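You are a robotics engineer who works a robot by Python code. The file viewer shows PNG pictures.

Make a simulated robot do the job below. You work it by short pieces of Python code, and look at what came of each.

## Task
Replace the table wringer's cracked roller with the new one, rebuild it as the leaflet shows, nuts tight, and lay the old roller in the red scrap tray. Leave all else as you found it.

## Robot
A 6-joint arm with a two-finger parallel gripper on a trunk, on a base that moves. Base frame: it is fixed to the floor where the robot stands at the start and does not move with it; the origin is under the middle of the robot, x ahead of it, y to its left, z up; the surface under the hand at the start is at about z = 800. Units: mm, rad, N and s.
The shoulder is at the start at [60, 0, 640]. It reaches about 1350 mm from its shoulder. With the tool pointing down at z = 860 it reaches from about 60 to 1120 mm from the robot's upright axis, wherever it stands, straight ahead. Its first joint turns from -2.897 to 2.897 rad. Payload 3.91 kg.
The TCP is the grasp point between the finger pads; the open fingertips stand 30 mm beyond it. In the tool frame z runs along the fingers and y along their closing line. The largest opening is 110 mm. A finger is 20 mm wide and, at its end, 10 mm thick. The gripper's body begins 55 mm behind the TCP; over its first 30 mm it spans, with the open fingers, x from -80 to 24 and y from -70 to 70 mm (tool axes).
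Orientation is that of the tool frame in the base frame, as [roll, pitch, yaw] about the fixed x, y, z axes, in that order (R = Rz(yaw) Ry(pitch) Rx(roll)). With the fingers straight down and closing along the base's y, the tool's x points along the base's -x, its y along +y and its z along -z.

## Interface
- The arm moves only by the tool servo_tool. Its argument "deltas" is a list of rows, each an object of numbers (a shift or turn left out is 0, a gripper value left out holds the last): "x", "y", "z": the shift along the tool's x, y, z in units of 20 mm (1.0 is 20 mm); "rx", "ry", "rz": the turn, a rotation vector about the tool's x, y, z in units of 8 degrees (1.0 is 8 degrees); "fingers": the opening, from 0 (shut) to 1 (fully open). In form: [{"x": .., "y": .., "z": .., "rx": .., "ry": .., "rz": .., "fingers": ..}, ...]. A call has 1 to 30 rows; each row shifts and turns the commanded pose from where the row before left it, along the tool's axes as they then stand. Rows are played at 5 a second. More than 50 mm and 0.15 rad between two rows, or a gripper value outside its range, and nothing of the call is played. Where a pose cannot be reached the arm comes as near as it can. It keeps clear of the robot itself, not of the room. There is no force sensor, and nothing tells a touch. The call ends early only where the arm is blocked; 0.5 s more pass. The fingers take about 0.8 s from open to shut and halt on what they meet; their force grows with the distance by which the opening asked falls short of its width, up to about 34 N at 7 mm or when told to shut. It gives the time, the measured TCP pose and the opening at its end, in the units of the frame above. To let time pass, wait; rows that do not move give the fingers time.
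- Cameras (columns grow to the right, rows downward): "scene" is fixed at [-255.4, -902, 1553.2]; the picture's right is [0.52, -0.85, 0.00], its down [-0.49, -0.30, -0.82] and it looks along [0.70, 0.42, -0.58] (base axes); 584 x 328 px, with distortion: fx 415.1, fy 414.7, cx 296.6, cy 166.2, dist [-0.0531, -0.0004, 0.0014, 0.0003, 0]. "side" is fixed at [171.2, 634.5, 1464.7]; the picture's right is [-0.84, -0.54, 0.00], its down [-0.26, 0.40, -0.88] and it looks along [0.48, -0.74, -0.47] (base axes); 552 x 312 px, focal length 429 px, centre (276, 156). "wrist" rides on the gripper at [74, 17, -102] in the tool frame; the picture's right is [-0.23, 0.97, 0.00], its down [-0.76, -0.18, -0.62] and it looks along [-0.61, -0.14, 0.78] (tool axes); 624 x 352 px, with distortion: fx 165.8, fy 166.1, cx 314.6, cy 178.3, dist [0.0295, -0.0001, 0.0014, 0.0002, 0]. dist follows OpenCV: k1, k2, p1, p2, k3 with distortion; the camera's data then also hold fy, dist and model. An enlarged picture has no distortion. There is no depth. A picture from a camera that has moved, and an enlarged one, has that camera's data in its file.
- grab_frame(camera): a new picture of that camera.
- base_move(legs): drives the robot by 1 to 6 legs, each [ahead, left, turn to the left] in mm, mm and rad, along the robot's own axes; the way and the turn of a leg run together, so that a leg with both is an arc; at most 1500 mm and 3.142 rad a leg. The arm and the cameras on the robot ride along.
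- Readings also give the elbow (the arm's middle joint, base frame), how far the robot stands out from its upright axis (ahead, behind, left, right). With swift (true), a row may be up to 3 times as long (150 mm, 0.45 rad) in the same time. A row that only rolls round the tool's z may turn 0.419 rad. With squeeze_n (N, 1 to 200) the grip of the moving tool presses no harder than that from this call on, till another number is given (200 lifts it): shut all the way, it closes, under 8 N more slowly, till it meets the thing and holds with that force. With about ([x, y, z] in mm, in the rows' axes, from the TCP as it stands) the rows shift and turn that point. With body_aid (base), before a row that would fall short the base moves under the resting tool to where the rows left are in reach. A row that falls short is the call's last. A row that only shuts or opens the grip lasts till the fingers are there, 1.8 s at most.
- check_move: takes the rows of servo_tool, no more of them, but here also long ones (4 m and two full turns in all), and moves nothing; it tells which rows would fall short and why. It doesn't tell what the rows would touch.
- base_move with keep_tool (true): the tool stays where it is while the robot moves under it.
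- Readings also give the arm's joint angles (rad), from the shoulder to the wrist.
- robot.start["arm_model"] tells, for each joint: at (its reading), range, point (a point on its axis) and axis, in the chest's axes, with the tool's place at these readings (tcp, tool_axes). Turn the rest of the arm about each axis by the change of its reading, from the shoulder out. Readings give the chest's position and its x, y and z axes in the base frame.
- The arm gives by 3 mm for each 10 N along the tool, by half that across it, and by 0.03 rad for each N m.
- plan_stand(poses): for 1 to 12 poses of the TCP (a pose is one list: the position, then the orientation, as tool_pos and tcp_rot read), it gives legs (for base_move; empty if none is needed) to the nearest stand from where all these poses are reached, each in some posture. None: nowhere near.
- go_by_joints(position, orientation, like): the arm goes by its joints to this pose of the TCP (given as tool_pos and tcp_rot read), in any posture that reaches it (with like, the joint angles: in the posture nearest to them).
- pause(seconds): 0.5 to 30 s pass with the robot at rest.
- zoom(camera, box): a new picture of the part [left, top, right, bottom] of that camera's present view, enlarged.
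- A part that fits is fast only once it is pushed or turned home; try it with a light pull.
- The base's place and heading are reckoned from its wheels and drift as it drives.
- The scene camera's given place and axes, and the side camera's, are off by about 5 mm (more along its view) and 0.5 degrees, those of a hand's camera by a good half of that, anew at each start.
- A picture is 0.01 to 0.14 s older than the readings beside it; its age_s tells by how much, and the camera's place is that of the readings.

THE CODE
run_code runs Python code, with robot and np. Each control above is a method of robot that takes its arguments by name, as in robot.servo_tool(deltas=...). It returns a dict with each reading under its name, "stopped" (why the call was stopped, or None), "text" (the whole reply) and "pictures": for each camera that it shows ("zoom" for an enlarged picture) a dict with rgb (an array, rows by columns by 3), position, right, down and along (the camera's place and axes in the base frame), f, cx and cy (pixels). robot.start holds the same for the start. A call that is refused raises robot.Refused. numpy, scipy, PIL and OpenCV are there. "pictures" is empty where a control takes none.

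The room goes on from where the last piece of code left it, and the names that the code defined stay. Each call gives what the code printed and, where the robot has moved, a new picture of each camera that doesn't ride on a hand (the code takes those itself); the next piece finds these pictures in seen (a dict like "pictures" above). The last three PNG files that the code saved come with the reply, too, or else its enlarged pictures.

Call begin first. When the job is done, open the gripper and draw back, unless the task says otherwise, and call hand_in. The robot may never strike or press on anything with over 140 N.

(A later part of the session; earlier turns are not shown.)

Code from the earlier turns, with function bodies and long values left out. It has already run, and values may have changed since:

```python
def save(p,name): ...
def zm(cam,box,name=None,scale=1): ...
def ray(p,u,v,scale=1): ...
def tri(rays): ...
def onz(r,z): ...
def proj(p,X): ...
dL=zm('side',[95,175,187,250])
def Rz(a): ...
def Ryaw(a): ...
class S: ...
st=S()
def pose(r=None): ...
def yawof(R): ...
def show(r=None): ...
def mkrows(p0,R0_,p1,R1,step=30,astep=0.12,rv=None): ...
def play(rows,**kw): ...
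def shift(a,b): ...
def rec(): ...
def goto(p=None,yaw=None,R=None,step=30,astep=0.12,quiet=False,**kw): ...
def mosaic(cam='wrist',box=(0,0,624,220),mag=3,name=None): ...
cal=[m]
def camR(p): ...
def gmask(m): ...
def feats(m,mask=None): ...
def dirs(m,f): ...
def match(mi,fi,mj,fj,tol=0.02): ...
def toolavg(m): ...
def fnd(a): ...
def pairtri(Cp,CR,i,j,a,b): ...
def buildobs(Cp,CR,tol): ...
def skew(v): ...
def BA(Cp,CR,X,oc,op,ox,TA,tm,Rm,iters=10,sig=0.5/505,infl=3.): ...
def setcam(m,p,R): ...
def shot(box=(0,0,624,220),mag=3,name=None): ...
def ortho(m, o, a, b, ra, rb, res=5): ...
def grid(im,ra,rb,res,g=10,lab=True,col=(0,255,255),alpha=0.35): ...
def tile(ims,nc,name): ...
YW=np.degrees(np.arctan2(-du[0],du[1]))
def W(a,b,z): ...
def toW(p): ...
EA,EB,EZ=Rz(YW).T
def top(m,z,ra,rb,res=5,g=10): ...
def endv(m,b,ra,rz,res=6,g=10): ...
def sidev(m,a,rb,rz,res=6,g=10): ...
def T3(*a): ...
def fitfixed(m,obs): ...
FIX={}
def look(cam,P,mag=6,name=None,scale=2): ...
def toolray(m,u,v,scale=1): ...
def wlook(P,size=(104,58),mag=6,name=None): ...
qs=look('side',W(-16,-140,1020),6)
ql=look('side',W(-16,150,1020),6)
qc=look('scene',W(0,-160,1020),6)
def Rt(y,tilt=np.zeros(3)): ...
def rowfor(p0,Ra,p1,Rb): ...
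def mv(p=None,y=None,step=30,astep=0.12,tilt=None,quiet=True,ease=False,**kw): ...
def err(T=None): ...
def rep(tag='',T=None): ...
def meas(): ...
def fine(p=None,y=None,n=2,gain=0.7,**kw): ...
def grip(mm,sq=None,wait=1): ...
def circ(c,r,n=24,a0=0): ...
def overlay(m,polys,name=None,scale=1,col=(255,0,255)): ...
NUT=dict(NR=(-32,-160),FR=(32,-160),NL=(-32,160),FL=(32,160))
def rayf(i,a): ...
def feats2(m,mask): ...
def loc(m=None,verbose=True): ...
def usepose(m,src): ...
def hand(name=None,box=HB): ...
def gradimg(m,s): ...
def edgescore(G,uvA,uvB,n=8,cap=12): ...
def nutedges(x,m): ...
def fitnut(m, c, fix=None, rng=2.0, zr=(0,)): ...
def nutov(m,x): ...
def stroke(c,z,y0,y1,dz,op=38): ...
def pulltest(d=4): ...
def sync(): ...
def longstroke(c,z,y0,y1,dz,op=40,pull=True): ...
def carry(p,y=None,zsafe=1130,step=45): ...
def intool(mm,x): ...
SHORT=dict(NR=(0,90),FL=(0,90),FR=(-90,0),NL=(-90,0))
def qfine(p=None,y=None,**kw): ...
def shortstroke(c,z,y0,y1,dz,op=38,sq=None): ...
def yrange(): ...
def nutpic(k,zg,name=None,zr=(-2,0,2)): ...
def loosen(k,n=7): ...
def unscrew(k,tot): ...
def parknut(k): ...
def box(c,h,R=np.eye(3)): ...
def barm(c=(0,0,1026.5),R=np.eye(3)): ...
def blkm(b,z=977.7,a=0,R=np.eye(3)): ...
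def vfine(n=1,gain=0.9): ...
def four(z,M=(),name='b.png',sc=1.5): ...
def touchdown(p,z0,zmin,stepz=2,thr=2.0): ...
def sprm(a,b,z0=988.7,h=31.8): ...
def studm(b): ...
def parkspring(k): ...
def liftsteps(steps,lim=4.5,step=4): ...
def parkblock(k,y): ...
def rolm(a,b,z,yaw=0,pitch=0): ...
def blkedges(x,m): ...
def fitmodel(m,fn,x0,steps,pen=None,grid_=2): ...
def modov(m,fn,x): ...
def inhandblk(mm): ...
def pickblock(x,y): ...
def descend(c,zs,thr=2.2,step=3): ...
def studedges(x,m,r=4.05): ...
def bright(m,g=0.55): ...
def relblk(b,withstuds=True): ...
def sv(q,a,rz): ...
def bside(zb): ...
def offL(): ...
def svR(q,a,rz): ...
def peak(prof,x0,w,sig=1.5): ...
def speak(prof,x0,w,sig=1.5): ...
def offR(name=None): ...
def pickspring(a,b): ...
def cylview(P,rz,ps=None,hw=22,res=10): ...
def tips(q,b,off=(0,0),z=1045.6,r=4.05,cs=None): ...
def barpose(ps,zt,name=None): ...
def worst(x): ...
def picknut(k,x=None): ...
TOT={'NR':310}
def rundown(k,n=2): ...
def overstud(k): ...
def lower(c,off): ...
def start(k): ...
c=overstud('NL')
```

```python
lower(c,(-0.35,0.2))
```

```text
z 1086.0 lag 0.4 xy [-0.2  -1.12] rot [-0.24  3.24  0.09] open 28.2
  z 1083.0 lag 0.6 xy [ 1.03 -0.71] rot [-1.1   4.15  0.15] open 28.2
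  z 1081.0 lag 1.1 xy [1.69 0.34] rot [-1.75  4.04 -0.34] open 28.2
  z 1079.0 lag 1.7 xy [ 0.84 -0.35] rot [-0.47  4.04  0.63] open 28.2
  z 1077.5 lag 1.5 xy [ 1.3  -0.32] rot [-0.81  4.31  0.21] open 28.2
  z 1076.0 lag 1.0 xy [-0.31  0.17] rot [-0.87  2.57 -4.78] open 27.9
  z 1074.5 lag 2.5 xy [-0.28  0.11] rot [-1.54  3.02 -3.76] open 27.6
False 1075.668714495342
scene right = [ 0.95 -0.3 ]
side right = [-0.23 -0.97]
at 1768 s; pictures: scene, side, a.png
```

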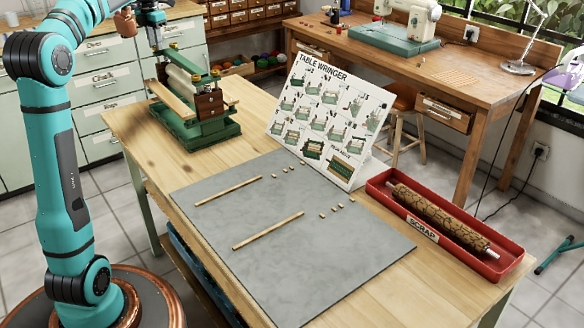

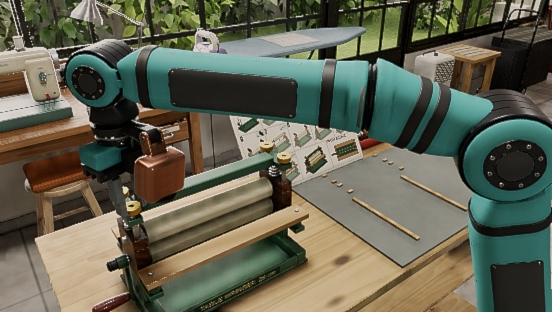

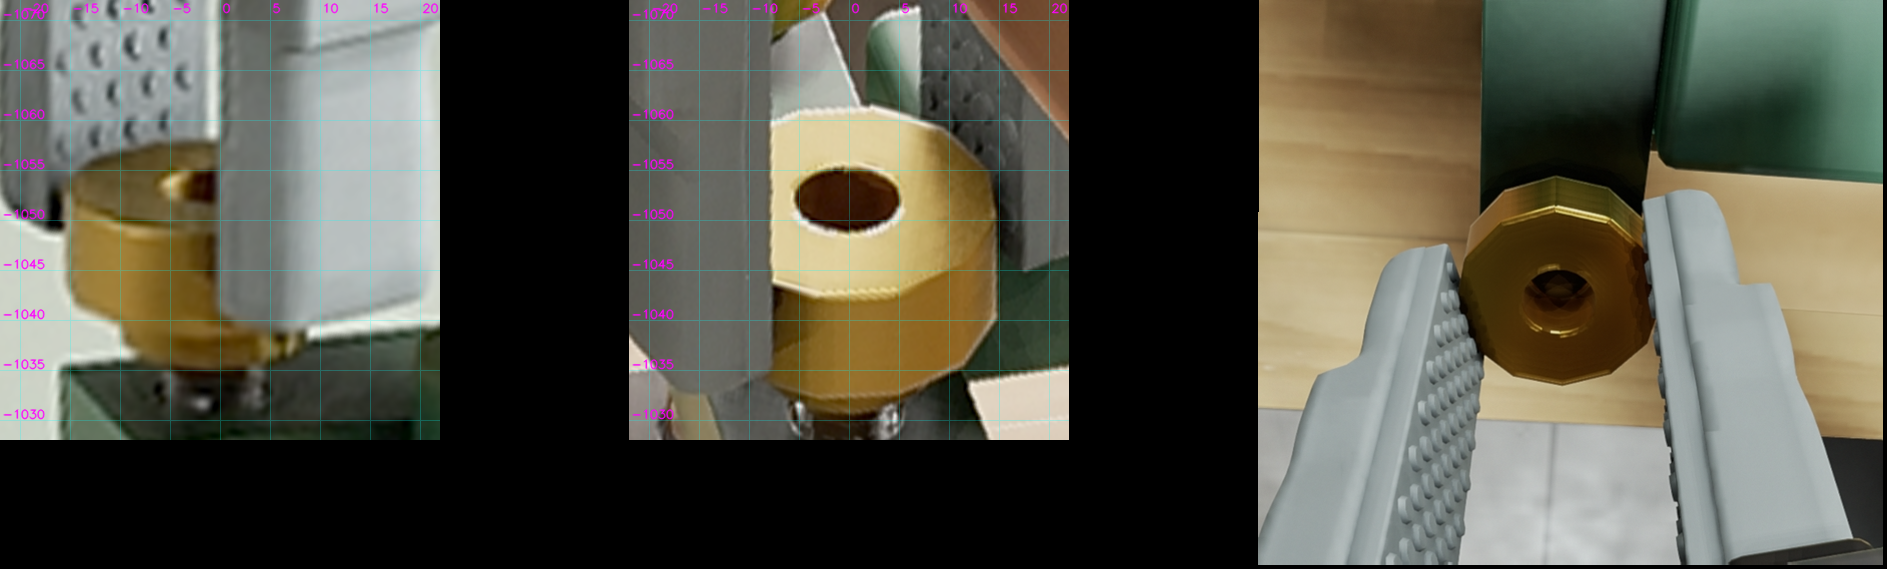

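```python
print(start('NL'))
carry((0,0,1130),45)
four(1035,(),'b.png',1.3)
```

```text
fine tgt [ -32.   160.  1077.8] y 198.0 err [ 0.53 -1.5  -0.79] mrad [ 0.04  1.65 -1.07] open 37.8 j6 -2.688
27.3
pre tgt [ -32.   160.  1076.5] y 198.0 err [ 0.47 -1.    0.64] mrad [-0.47  3.59 -3.12] open 27.3 j6 -2.686
t tgt [ -32.    160.   1076.17] y 120.2 err [1.02 0.72 0.77] mrad [ 3.9  -0.03  7.04] open 27.1 j6 -1.339
t tgt [ -32.    160.   1075.85] y 42.5 err [0.49 0.18 0.62] mrad [ 5.63 -1.96  4.02] open 27.1 j6 0.023
t tgt [ -32.    160.   1075.53] y -35.2 err [-0.02 -0.73 -0.57] mrad [ 2.98 -5.48  8.22] open 27.1 j6 1.375
t tgt [ -32.   160.  1075.2] y -113.0 err [ 0.06 -0.95  0.03] mrad [-0.15 -5.56  5.08] open 27.1 j6 2.737
pull False 0.1
tot 621 (o0 26.8, e0 [ 1.17 -0.74 -0.24]) tgt [ -32.   160.  1075.4] y -113.0 err [ 0.98  0.99 -0.64] mrad [0.93 1.53 4.04] open 26.9 j6 2.737
tot 931 (o0 26.8, e0 [-0.56  0.59 -0.2 ]) tgt [ -32.   160.  1075.4] y -113.0 err [ 0.07  0.41 -0.12] mrad [-3.33  1.13 -0.64] open 26.8 j6 2.742
fine tgt [ -32.  160. 1082.] y 45.0 err [0.5  0.13 0.16] mrad [-4.6   0.1   5.83] open 40.0 j6 -0.021
nut NL [ -32.04  159.91 1049.99    0.51] 0.82
scene right = [ 0.95 -0.3 ]
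side right = [-0.23 -0.97]
True
at 1842 s; pictures: scene, side, a.png, b.png
```

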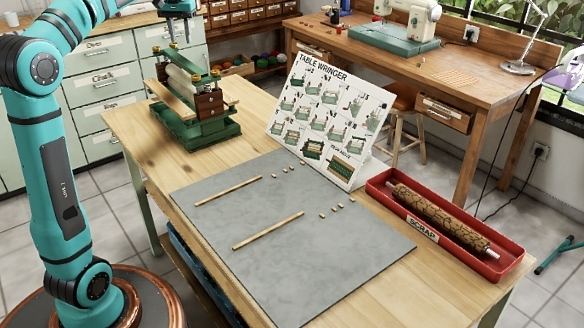

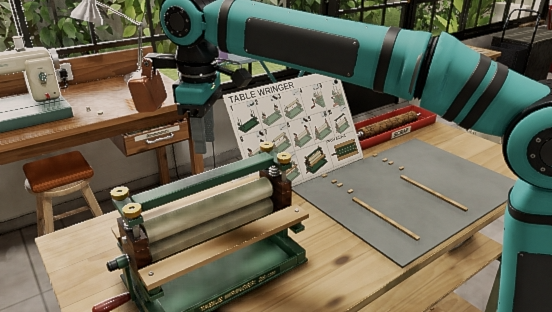

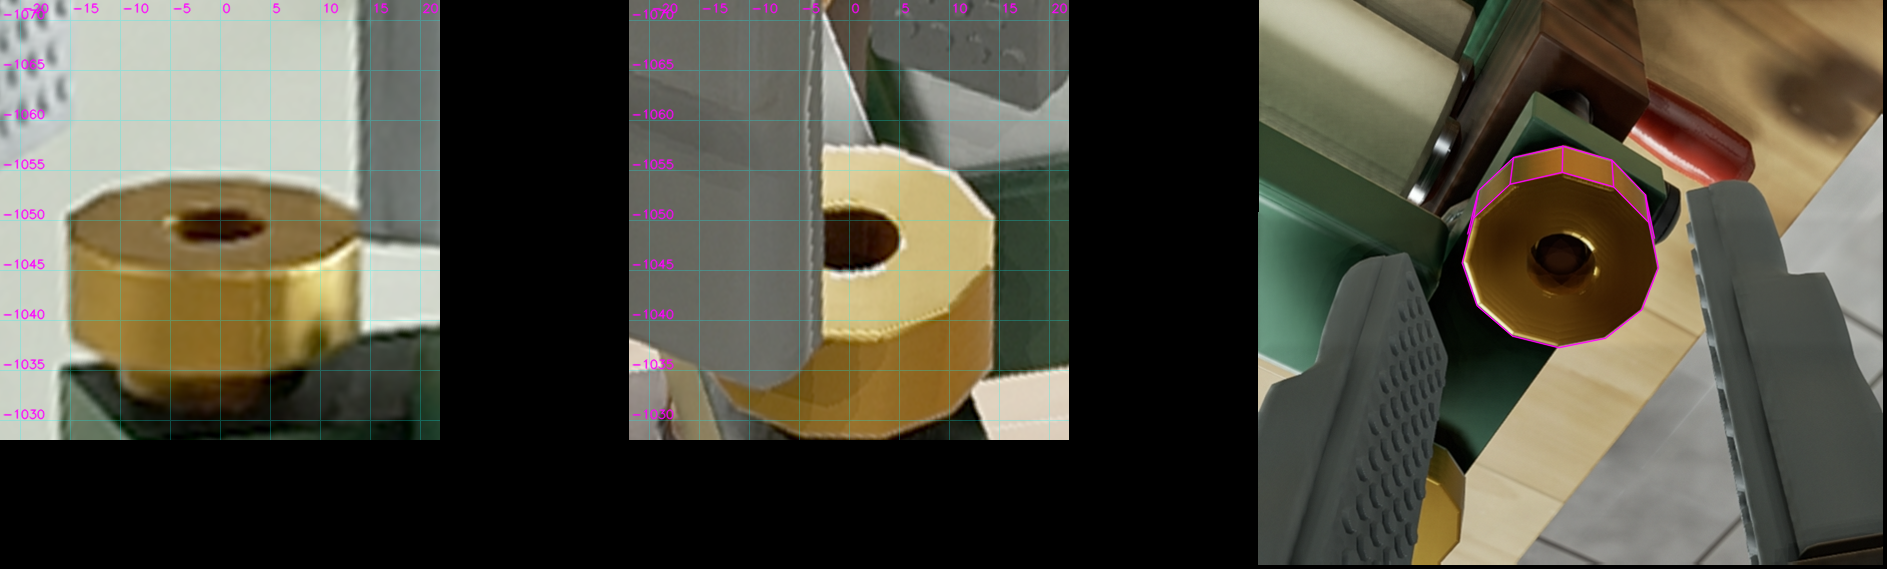

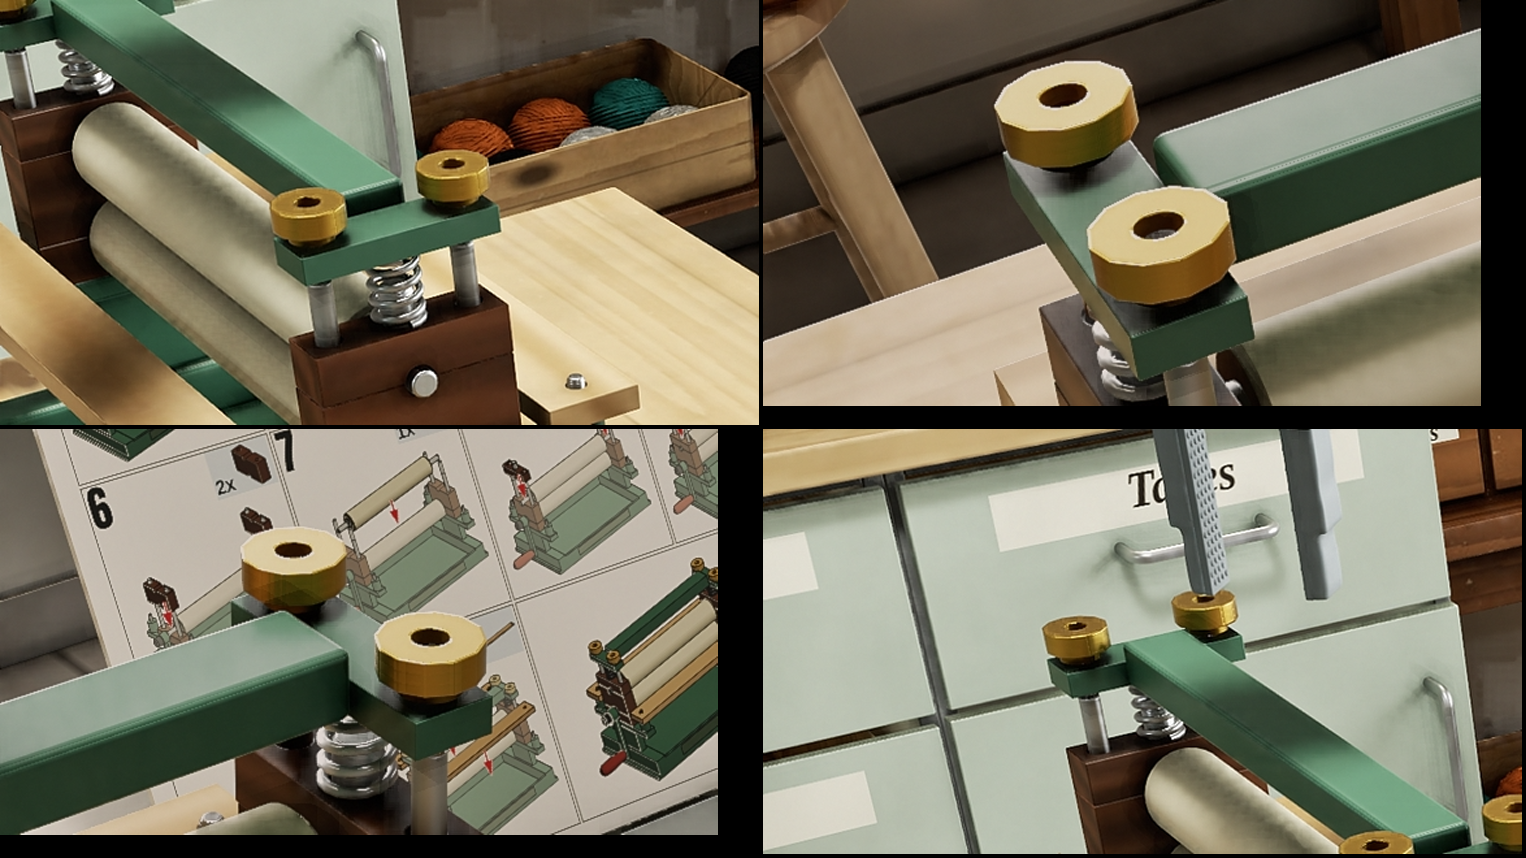

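```python
def tstroke(k,z,ya,yb,nseg=1):
    c=np.array(NUT[k],float)
    qfine((*c,z),ya,astep=0.15); o0=grip(0,sq=200,wait=1); out=[]
    for i in range(1,nseg+1):
        s=i/nseg
        mv((*c,z-abs(ya-yb)/240*s),ya+(yb-ya)*s,astep=0.08); e,r=err(); out.append('%.0f/%.1f'%(r[2]*1000,st.last['opening']))
    TOT[k]+=ya-yb; print(k,'tot',round(TOT[k]),'o0',o0,'yawerr/open',out,'e',e@Rz(YW)); grip(38); sync(); return r[2]*1000
def goto(k,z=1069):
    c=np.array(NUT[k],float); carry((*c,1090),SHORT[k][1],zsafe=1110); grip(40); fine(n=1); mv((*c,z),step=8)
for k in ('NL','FR','FL','NR'):
    goto(k)
    for i in range(4):
        r=tstroke(k,1069.5-i*.375,SHORT[k][1],SHORT[k][0],2)
        if r>15: break
carry((0,0,1130),45)
four(1035,(),'b.png',1.3)
```

```text
fine tgt [ -32.  160. 1090.] y 0.0 err [ 0.05 -1.    0.44] mrad [-2.2   6.3  -2.59] open 40.0 j6 0.768
NL tot 1021 o0 28.9 yawerr/open ['4/28.9', '1/28.9'] e [ 0.64  0.54 -0.72]
NL tot 1111 o0 28.6 yawerr/open ['1/28.6', '1/28.6'] e [ 0.37 -0.43 -0.55]
NL tot 1201 o0 28.9 yawerr/open ['0/28.9', '0/28.9'] e [-0.05 -0.7  -1.08]
NL tot 1291 o0 28.8 yawerr/open ['3/28.8', '4/28.8'] e [-0.12  0.02 -0.3 ]
fine tgt [  32. -160. 1090.] y 0.0 err [ 0.87 -0.52  1.12] mrad [6.25 1.99 1.75] open 39.8 j6 0.276
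FR tot 1021 o0 27.7 yawerr/open ['2/27.1', '4/27.1'] e [ 0.34 -2.17 -0.03]
FR tot 1111 o0 26.9 yawerr/open ['-4/26.9', '-4/26.9'] e [0.58 0.5  1.35]
FR tot 1201 o0 27.0 yawerr/open ['4/27.0', '4/27.0'] e [ 0.68 -0.31  0.42]
FR tot 1291 o0 26.9 yawerr/open ['0/26.9', '-2/26.9'] e [0.83 0.39 0.6 ]
fine tgt [  32.  160. 1090.] y 90.0 err [-1.3   0.07 -1.24] mrad [-1.18 -0.59 -2.2 ] open 40.2 j6 -0.859
FL tot 1021 o0 29.2 yawerr/open ['4/29.2', '5/29.2'] e [ 0.64 -1.23 -0.62]
FL tot 1111 o0 28.9 yawerr/open ['0/28.9', '3/28.9'] e [ 1.59 -0.64  0.35]
FL tot 1201 o0 28.9 yawerr/open ['-2/28.9', '2/28.9'] e [ 1.18 -0.15 -0.08]
FL tot 1291 o0 29.0 yawerr/open ['-2/29.0', '-0/29.0'] e [-1.47 -0.23 -0.5 ]
fine tgt [ -32. -160. 1090.] y 90.0 err [ 1.12 -0.01  1.9 ] mrad [8.43 1.78 5.06] open 39.7 j6 -1.265
NR tot 1020 o0 27.1 yawerr/open ['6/27.1', '-1/27.1'] e [ 0.15 -1.01  0.67]
NR tot 1110 o0 26.6 yawerr/open ['6/26.6', '6/26.6'] e [ 0.88 -0.4   0.05]
NR tot 1200 o0 27.4 yawerr/open ['1/27.4', '3/27.4'] e [-0.74 -0.4  -0.08]
NR tot 1290 o0 27.1 yawerr/open ['-3/27.1', '-0/27.1'] e [-0.78 -0.3   1.2 ]
at 2037 s; pictures: scene, side, b.png
```

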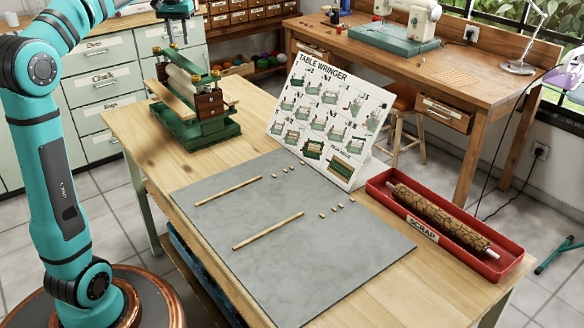

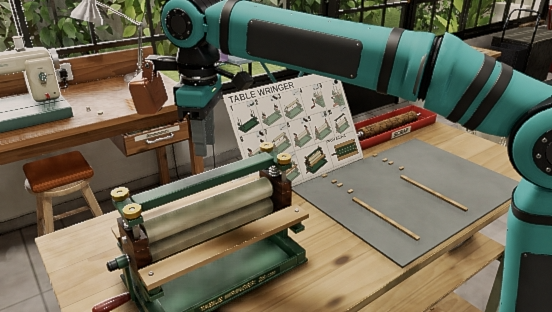

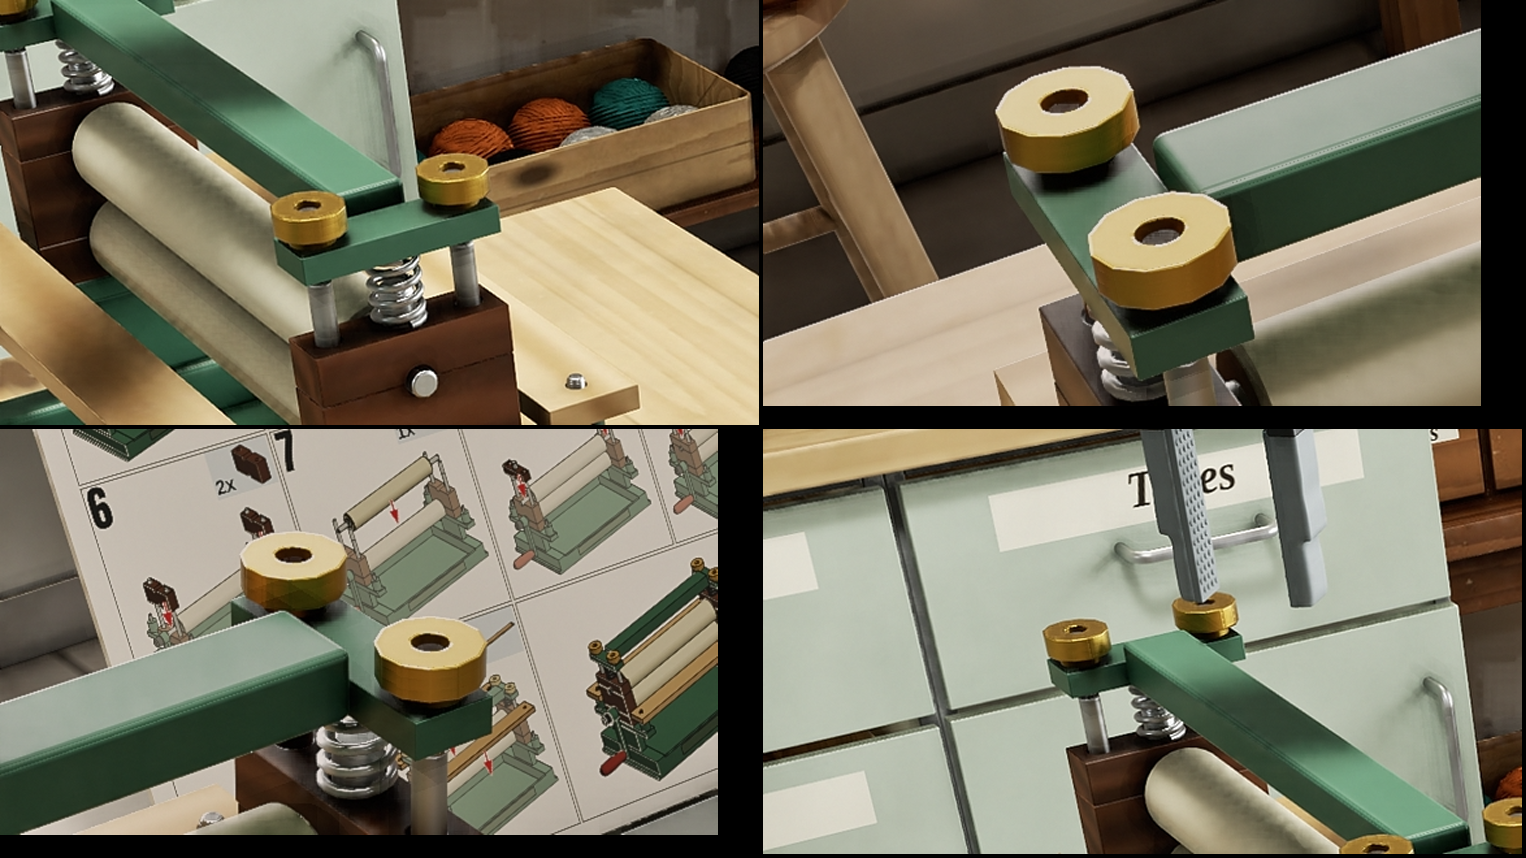

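```python
for k in ('NL','FR','FL','NR'):
    goto(k,1068)
    r=tstroke(k,1068,SHORT[k][1],SHORT[k][0],6)
carry((0,0,1130),45)
four(1035,(),'b.png',1.3)
```

```text
fine tgt [ -32.  160. 1090.] y 0.0 err [-1.81  0.19 -1.03] mrad [3.65 1.27 2.4 ] open 39.9 j6 0.768
NL tot 1381 o0 29.1 yawerr/open ['-3/29.1', '-1/29.1', '-1/29.1', '-0/29.1', '-2/29.1', '0/29.1'] e [ 0.22 -0.59 -1.03]
fine tgt [  32. -160. 1090.] y 0.0 err [1.4  0.18 1.64] mrad [ 5.24 -0.84  3.62] open 39.6 j6 0.276
FR tot 1381 o0 27.2 yawerr/open ['6/27.2', '3/27.2', '4/27.2', '10/27.2', '9/27.2', '7/27.2'] e [-1.06 -0.25 -0.62]
fine tgt [  32.  160. 1090.] y 90.0 err [-1.81 -1.05 -0.96] mrad [-0.39 -0.45  2.54] open 40.0 j6 -0.864
FL tot 1381 o0 28.7 yawerr/open ['2/28.7', '3/28.7', '0/28.7', '3/28.7', '4/28.7', '4/28.7'] e [-0.19 -0.48 -0.42]
fine tgt [ -32. -160. 1090.] y 90.0 err [1.84 0.06 1.05] mrad [-0.13 -0.27 -1.97] open 39.8 j6 -1.257
NR tot 1380 o0 26.8 yawerr/open ['6/26.8', '5/26.8', '3/26.8', '8/26.8', '5/26.8', '7/26.8'] e [ 0.58 -0.2   1.28]
at 2121 s; pictures: scene, side, b.png
```

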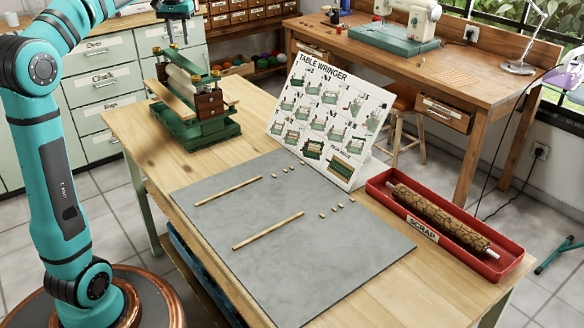

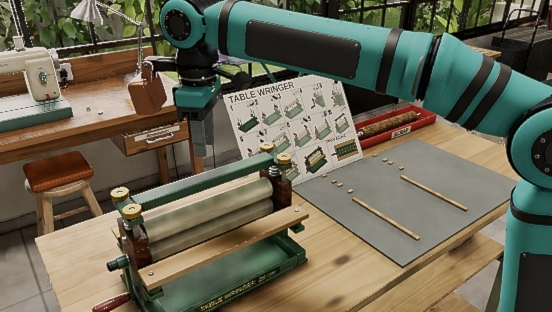

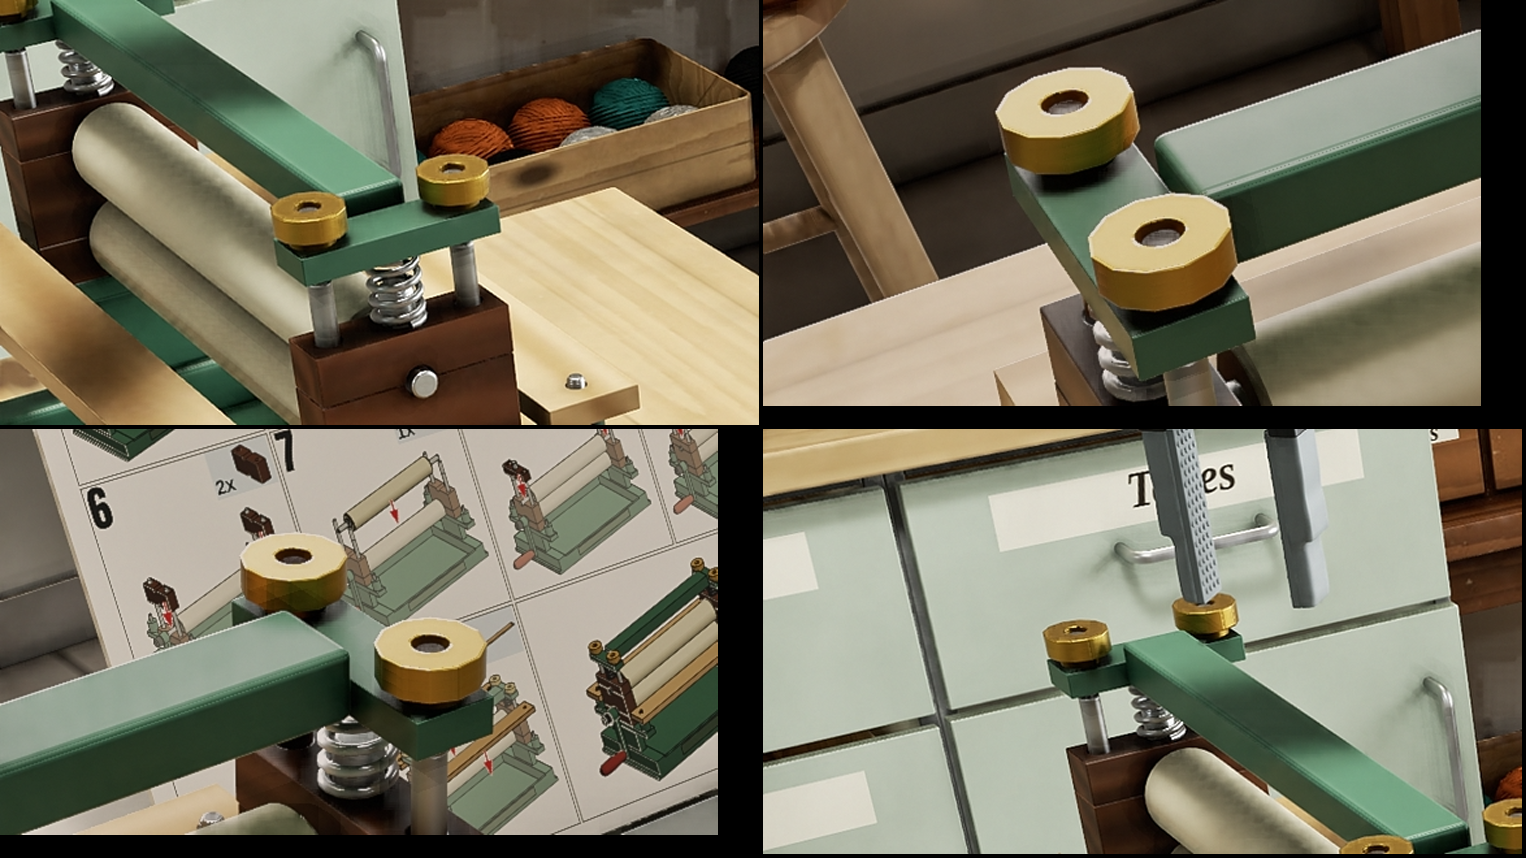

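```python
def nutang(k,zg=1047.5):
    mm=hand(); x,s=fitnut(mm,(*NUT[k],zg),'ab',0,(-1.5,0,1.5)); return x,s,mm
def tight(k,z=1068,step=10,n=9,stoplag=None):
    c=np.array(NUT[k],float); ya=SHORT[k][1]
    qfine((*c,z),ya,astep=0.15); x,s,mm=nutang(k); a0=x[3]; o0=grip(0,sq=200,wait=1); print(k,'start ang %.1f z %.1f open %.1f'%(a0,x[2],o0)); ims=[nutov(mm,x)]; turned=0; still=0
    for i in range(1,n+1):
        mv((*c,z),ya-step*i,astep=0.06); e,r=err(); x,s,mm=nutang(k); d=(a0-x[3]+10)%30-10; a0=x[3]; turned+=d
        print('  y %d yawerr %.0f open %.1f nut turned %.1f (sum %.1f) z %.1f sc %.2f'%(ya-step*i,r[2]*1000,st.last['opening'],d,turned,x[2],s),'e',e@Rz(YW))
        still=still+1 if d<0.3*step else 0
        if still>=2: break
    ims.append(nutov(mm,x)); grip(38); sync(); TOT[k]+=turned
    x,s,mm=nutang(k); print('  released ang change %.1f'%((a0-x[3]+15)%30-15),'TOT',TOT[k]); ims.append(nutov(mm,x)); tile(ims,3,'a.png'); return turned,still>=2
goto('NL',1068); print(tight('NL'))
```

```text
fine tgt [ -32.  160. 1090.] y 0.0 err [-1.17  0.19 -0.65] mrad [3.45 0.49 0.65] open 40.1 j6 0.768
NL start ang 1.2 z 1047.8 open 28.9
  y -10 yawerr 2 open 28.9 nut turned 13.0 (sum 13.0) z 1048.7 sc 0.72 e [0.62 0.32 0.5 ]
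  y -20 yawerr 2 open 28.9 nut turned 6.9 (sum 19.8) z 1048.8 sc 0.71 e [0.58 0.41 0.5 ]
  y -30 yawerr 10 open 28.9 nut turned 9.3 (sum 29.2) z 1047.9 sc 0.73 e [0.68 0.45 0.5 ]
  y -40 yawerr 9 open 28.9 nut turned 10.7 (sum 39.8) z 1047.4 sc 0.74 e [0.68 0.45 0.4 ]
  y -50 yawerr 4 open 28.9 nut turned 10.0 (sum 49.8) z 1047.6 sc 0.76 e [0.73 0.58 0.4 ]
  y -60 yawerr 8 open 28.9 nut turned 9.8 (sum 59.6) z 1047.8 sc 0.77 e [0.73 0.58 0.4 ]
  y -70 yawerr 10 open 28.9 nut turned 9.9 (sum 69.5) z 1047.9 sc 0.77 e [0.79 0.71 0.3 ]
  y -80 yawerr 8 open 28.9 nut turned 10.3 (sum 79.8) z 1047.5 sc 0.74 e [0.88 0.74 0.3 ]
  y -90 yawerr 5 open 28.9 nut turned 10.2 (sum 90.0) z 1047.8 sc 0.73 e [-0.65 -0.83  0.5 ]
  released ang change -0.4 TOT 1470.9854672021897
(np.float64(89.9854672021898), False)
at 2141 s; pictures: scene, side, a.png
```

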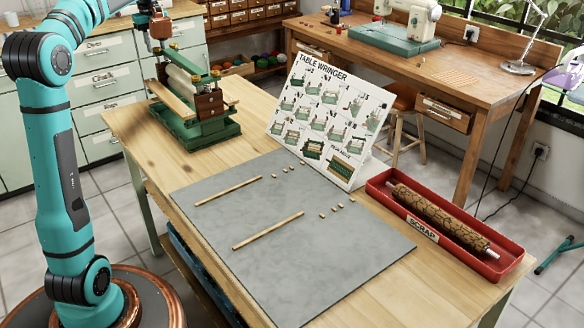

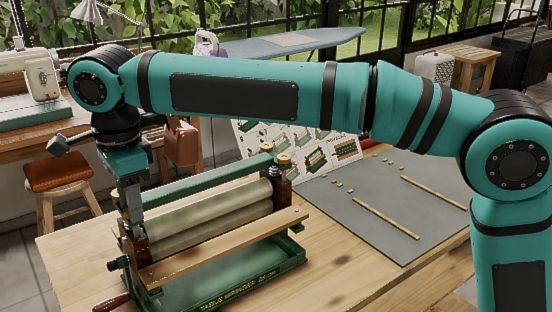

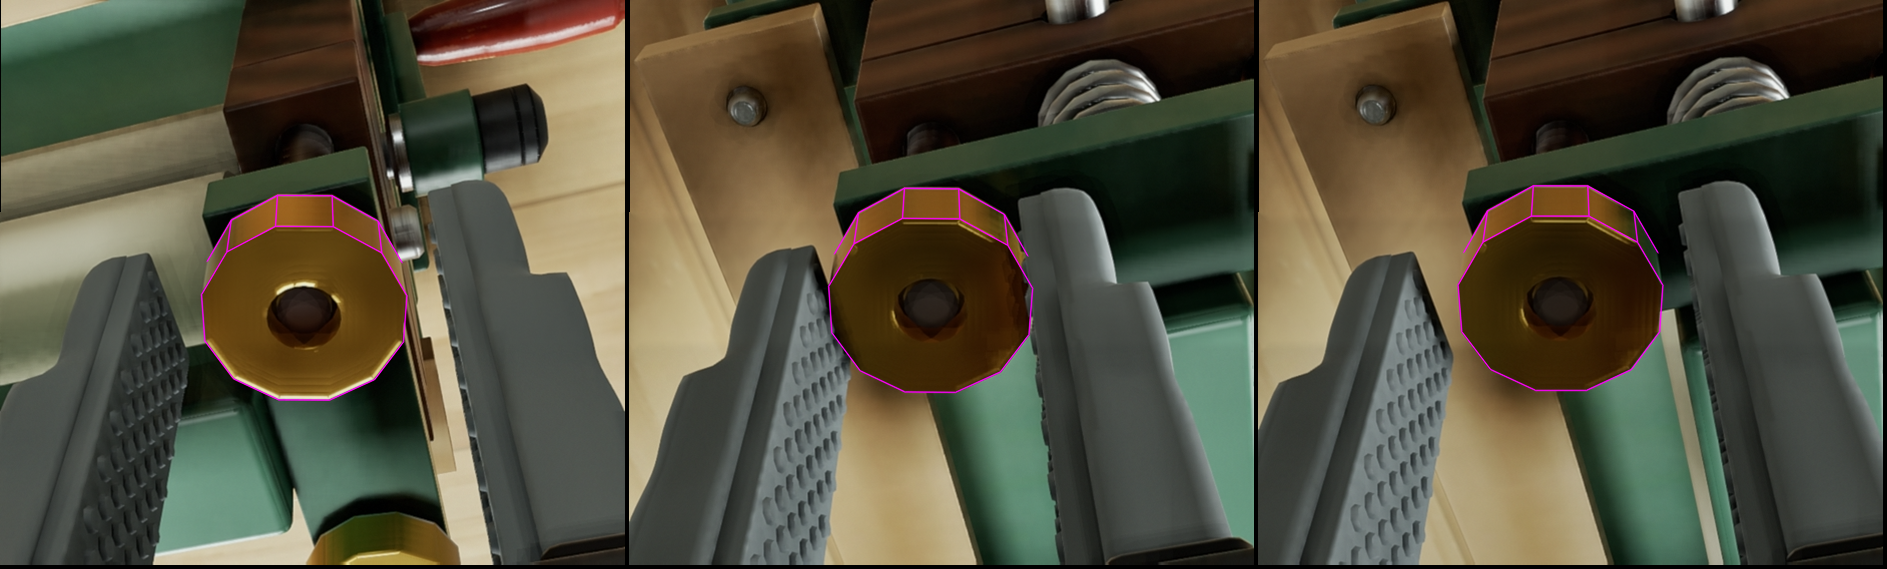

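```python
for k in ('FR','FL','NR'):
    goto(k,1068); print(tight(k))
carry((0,0,1130),45)
four(1035,(),'b.png',1.3)
```

```text
fine tgt [  32. -160. 1090.] y 0.0 err [0.65 0.23 1.47] mrad [ 2.97 -3.86  0.01] open 39.9 j6 0.281
FR start ang 24.5 z 1046.8 open 26.9
  y -10 yawerr 2 open 27.2 nut turned 10.0 (sum 10.0) z 1044.7 sc 0.67 e [1.13 0.72 0.5 ]
  y -20 yawerr 9 open 27.2 nut turned 16.1 (sum 26.1) z 1045.5 sc 0.65 e [1.11 0.5  0.5 ]
  y -30 yawerr 3 open 27.2 nut turned 4.7 (sum 30.8) z 1046.6 sc 0.66 e [1.15 0.41 0.4 ]
  y -40 yawerr 11 open 27.2 nut turned 15.6 (sum 46.4) z 1046.7 sc 0.66 e [1.09 0.28 0.4 ]
  y -50 yawerr 8 open 26.9 nut turned 2.8 (sum 49.3) z 1046.0 sc 0.67 e [1.   0.24 0.3 ]
  y -60 yawerr 11 open 26.9 nut turned 10.0 (sum 59.3) z 1046.2 sc 0.69 e [0.85 0.08 0.3 ]
  y -70 yawerr 11 open 26.9 nut turned 9.0 (sum 68.2) z 1048.0 sc 0.70 e [ 0.27 -0.91  0.8 ]
  y -80 yawerr 13 open 26.9 nut turned 11.2 (sum 79.4) z 1046.4 sc 0.67 e [ 0.08 -0.98  0.7 ]
  y -90 yawerr 12 open 26.9 nut turned 9.9 (sum 89.3) z 1048.1 sc 0.70 e [ 0.05 -0.89  0.7 ]
  released ang change 1.8 TOT 1470.292295242062
(np.float64(89.29229524206195), False)
fine tgt [  32.  160. 1090.] y 90.0 err [-1.58  0.39 -0.26] mrad [-2.63 -4.25 -0.6 ] open 40.1 j6 -0.859
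FL start ang 11.3 z 1047.9 open 28.8
  y 80 yawerr 5 open 28.8 nut turned 13.7 (sum 13.7) z 1047.1 sc 0.69 e [-0.63 -1.83 -0.8 ]
  y 70 yawerr 1 open 28.8 nut turned 11.1 (sum 24.8) z 1047.6 sc 0.73 e [-0.63 -1.83 -0.9 ]
  y 60 yawerr 2 open 28.8 nut turned 4.5 (sum 29.3) z 1048.0 sc 0.79 e [-0.72 -1.87 -0.9 ]
  y 50 yawerr 2 open 28.8 nut turned 10.9 (sum 40.1) z 1046.8 sc 0.74 e [-0.81 -1.91 -0.9 ]
  y 40 yawerr 3 open 28.8 nut turned 12.9 (sum 53.0) z 1046.4 sc 0.72 e [-0.85 -1.82 -1.  ]
  y 30 yawerr 2 open 28.8 nut turned 10.6 (sum 63.6) z 1046.7 sc 0.74 e [-0.85 -1.82 -1.  ]
  y 20 yawerr 4 open 28.8 nut turned 6.4 (sum 70.1) z 1046.8 sc 0.77 e [-0.85 -1.82 -1.  ]
  y 10 yawerr 10 open 28.8 nut turned 7.5 (sum 77.6) z 1045.5 sc 0.73 e [-0.76 -1.78 -1.1 ]
  y 0 yawerr 6 open 28.8 nut turned 12.4 (sum 90.0) z 1046.3 sc 0.74 e [-0.79 -1.69 -1.1 ]
  released ang change 2.7 TOT 1470.9825971415219
(np.float64(89.9825971415219), False)
fine tgt [ -32. -160. 1090.] y 90.0 err [ 2.03 -0.28  0.93] mrad [ 2.58 -3.66  0.07] open 39.7 j6 -1.258
NR start ang 23.1 z 1047.6 open 27.0
  y 80 yawerr 9 open 27.0 nut turned 7.9 (sum 7.9) z 1046.6 sc 0.72 e [-0.7   0.59  0.  ]
  y 70 yawerr 4 open 27.0 nut turned 10.8 (sum 18.7) z 1046.5 sc 0.69 e [-0.57  0.53  0.  ]
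  y 60 yawerr 2 open 27.0 nut turned 10.2 (sum 28.9) z 1046.6 sc 0.68 e [-0.44  0.48 -0.1 ]
  y 50 yawerr 3 open 27.0 nut turned 9.7 (sum 38.6) z 1046.9 sc 0.68 e [-0.4   0.38 -0.1 ]
  y 40 yawerr 5 open 27.0 nut turned 9.8 (sum 48.4) z 1046.8 sc 0.67 e [-0.27  0.33 -0.1 ]
  y 30 yawerr 5 open 27.0 nut turned 10.1 (sum 58.4) z 1047.3 sc 0.67 e [-0.23  0.23 -0.1 ]
  y 20 yawerr 14 open 27.0 nut turned 10.8 (sum 69.2) z 1047.6 sc 0.68 e [ 0.93 -0.27  0.5 ]
  y 10 yawerr 6 open 27.0 nut turned 8.4 (sum 77.6) z 1047.3 sc 0.69 e [ 1.01 -0.46  0.5 ]
  y 0 yawerr 8 open 27.0 nut turned 16.9 (sum 94.6) z 1045.0 sc 0.62 e [ 0.95 -0.59  0.5 ]
  released ang change -4.4 TOT 1474.553699121074
(np.float64(94.553699121074), False)
at 2213 s; pictures: scene, side, a.png, b.png
```

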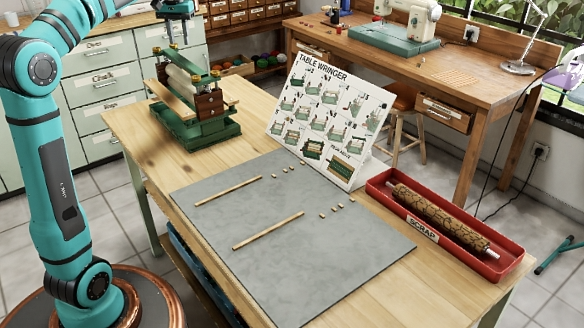

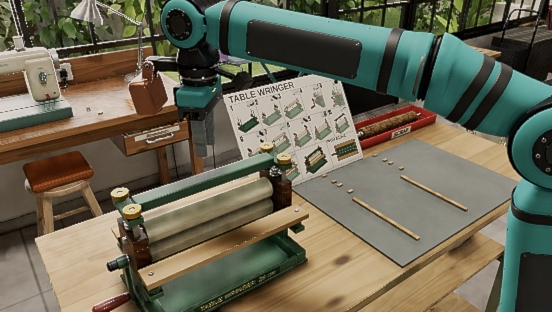

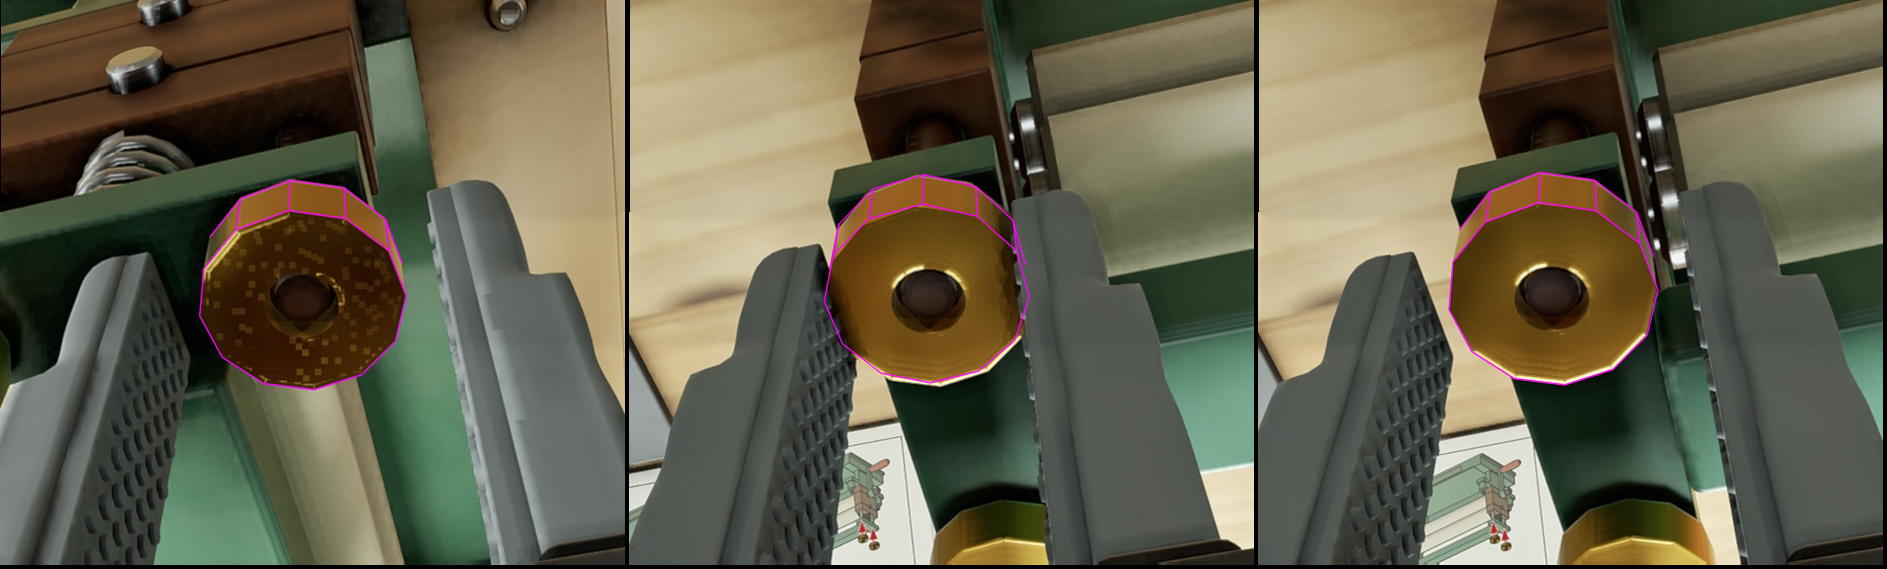

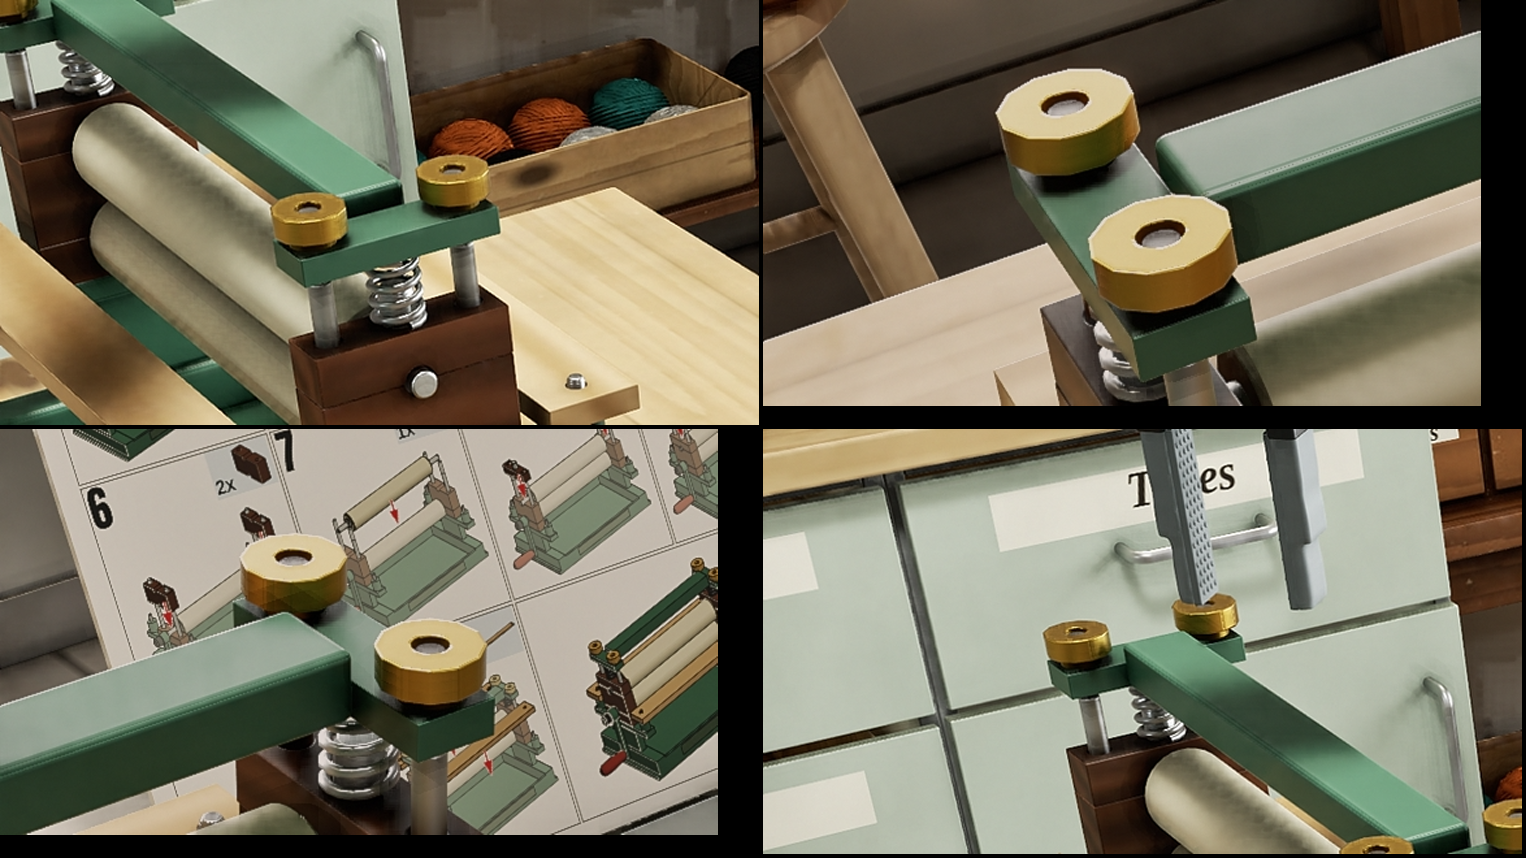

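```python
for n in ('dL','dR','sB','qs','ql','qc'):
    v=globals().get(n)
    print(n,type(v), (v['rgb'].shape, np.round(v['position']), v['f']) if isinstance(v,dict) and 'rgb' in v else None)
print(type(cal), list(cal.keys()) if hasattr(cal,'keys') else len(cal))
def camof(p):
    for cam in FIX:
        if np.linalg.norm(np.array(p['position'])-robot.start['pictures'][cam]['position'])<30: return cam
cands={n:globals()[n] for n in ('dL','dR','sB','qs','ql','qc')}
for kk in (cal.keys() if hasattr(cal,'keys') else range(len(cal))):
    v=cal[kk]
    if isinstance(v,dict) and 'rgb' in v: cands['cal%s'%kk]=v
for n,v in cands.items(): print(n,camof(v),v['rgb'].shape,round(v['f']),[np.round(proj(v,W(*NUT[k],1047))[0]) for k in NUT])
```

```text
dL <class 'dict'> ((312, 552, 3), array([ 171.,  634., 1465.]), 1783.0)
dR <class 'dict'> ((312, 552, 3), array([ 171.,  634., 1465.]), 1671.6)
sB <class 'dict'> ((327, 584, 3), array([-255., -902., 1553.]), 1567.7)
qs <class 'dict'> ((312, 552, 3), array([ 172.,  637., 1465.]), 2571.6)
ql <class 'dict'> ((312, 552, 3), array([ 172.,  637., 1465.]), 2571.6)
qc <class 'dict'> ((327, 584, 3), array([-256., -908., 1550.]), 2458.0)
<class 'list'> 20
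dL side (312, 552, 3) 1783 [array([870., -83.]), array([ 797., -129.]), array([236., 132.]), array([186.,  63.])]
dR side (312, 552, 3) 1672 [array([306.,  79.]), array([238.,  35.]), array([-288.,  280.]), array([-335.,  215.])]
sB scene (327, 584, 3) 1568 [array([275., 157.]), array([347., 138.]), array([121.,  46.]), array([187.,  32.])]
qs side (312, 552, 3) 2572 [array([352.,  90.]), array([247.,  24.]), array([-559.,  404.]), array([-632.,  304.])]
ql side (312, 552, 3) 2572 [array([1156., -198.]), array([1051., -264.]), array([245., 116.]), array([172.,  16.])]
qc scene (327, 584, 3) 2458 [array([228., 131.]), array([341., 101.]), array([-10., -43.]), array([ 92., -65.])]
cal0 None (655, 1810, 3) 505 [array([628., 387.]), array([688., 485.]), array([1277.,  233.]), array([1251.,  371.])]
cal1 None (655, 1810, 3) 505 [array([886., 290.]), array([923., 437.]), array([1958.,   14.]), array([1780.,  256.])]
cal2 None (655, 1810, 3) 505 [array([846., 327.]), array([977., 406.]), array([ 3253., -4300.]), array([ 2843., -2089.])]
cal3 None (655, 1810, 3) 505 [array([848., 375.]), array([1000.,  340.]), array([-1981., -8287.]), array([ -1427., -18829.])]
cal4 None (655, 1810, 3) 505 [array([882., 411.]), array([966., 276.]), array([-317., -258.]), array([-617., -836.])]
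cal5 None (655, 1810, 3) 505 [array([964., 581.]), array([1068.,  564.]), array([ 741., -342.]), array([1006., -464.])]
cal6 None (655, 1810, 3) 505 [array([974., 743.]), array([1055.,  733.]), array([851., 352.]), array([1007.,  314.])]
cal7 None (655, 1810, 3) 505 [array([654., 702.]), array([739., 727.]), array([865., 309.]), array([995., 391.])]
cal8 None (655, 1810, 3) 505 [array([254., 459.]), array([373., 557.]), array([911., 291.]), array([943., 436.])]
cal9 None (655, 1810, 3) 505 [array([-473., -636.]), array([-237., -157.]), array([953., 315.]), array([874., 439.])]
cal10 None (655, 1810, 3) 505 [array([ -829., -9927.]), array([-1460., -5736.]), array([965., 358.]), array([818., 392.])]
cal11 None (655, 1810, 3) 505 [array([ 2763., -2204.]), array([ 3154., -4651.]), array([944., 397.]), array([809., 316.])]
cal12 None (655, 1810, 3) 505 [array([1274.,   96.]), array([1234., -159.]), array([653., 509.]), array([547., 421.])]
cal13 None (655, 1810, 3) 505 [array([ 772., -244.]), array([ 555., -155.]), array([967., 597.]), array([871., 612.])]
cal14 None (655, 1810, 3) 505 [array([971., 336.]), array([821., 370.]), array([1033.,  737.]), array([953., 747.])]
cal15 None (655, 1810, 3) 505 [array([965., 386.]), array([830., 302.]), array([719., 727.]), array([632., 702.])]
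cal16 None (655, 1810, 3) 505 [array([938., 294.]), array([860., 424.]), array([1392.,  599.]), array([1292.,  657.])]
cal17 None (655, 1810, 3) 505 [array([1569.,  192.]), array([1483.,  370.]), array([3023., -146.]), array([2577.,  157.])]
cal18 None (655, 1810, 3) 505 [array([2699., -317.]), array([2291.,   61.]), array([ 6172., -1288.]), array([4337., -401.])]
cal19 None (655, 1810, 3) 505 [array([ 312., 4225.]), array([-558., 5038.]), array([ 586., 1856.]), array([ 437., 1890.])]
at 2213 s; pictures: none, as the robot has not moved
```

```python
def cmpstart(name='a.png'):
    A=[];B=[]
    for k,old,cam in (('NR',qc,'scene'),('FR',qc,'scene'),('NR',qs,'side'),('NL',ql,'side'),('FL',dL,'side')):
        o=dict(old); setcam(o,*FIX[cam]); P=(*NUT[k],1040); q=look(cam,W(*P),6)
        d=W(*P)-q['position']; d[2]=0; d/=np.linalg.norm(d); r=np.cross(d,EZ)
        for L,m in ((A,o),(B,q)):
            L.append(grid(ortho(bright(m,.7),W(P[0],P[1],0),r,-EZ,(-19,19),(-1058,-1014),10),(-19,19),(-1058,-1014),10,5,alpha=.25))
    tile(A+B,5,name)
cmpstart()
```

```text
at 2213 s; pictures: a.png
```

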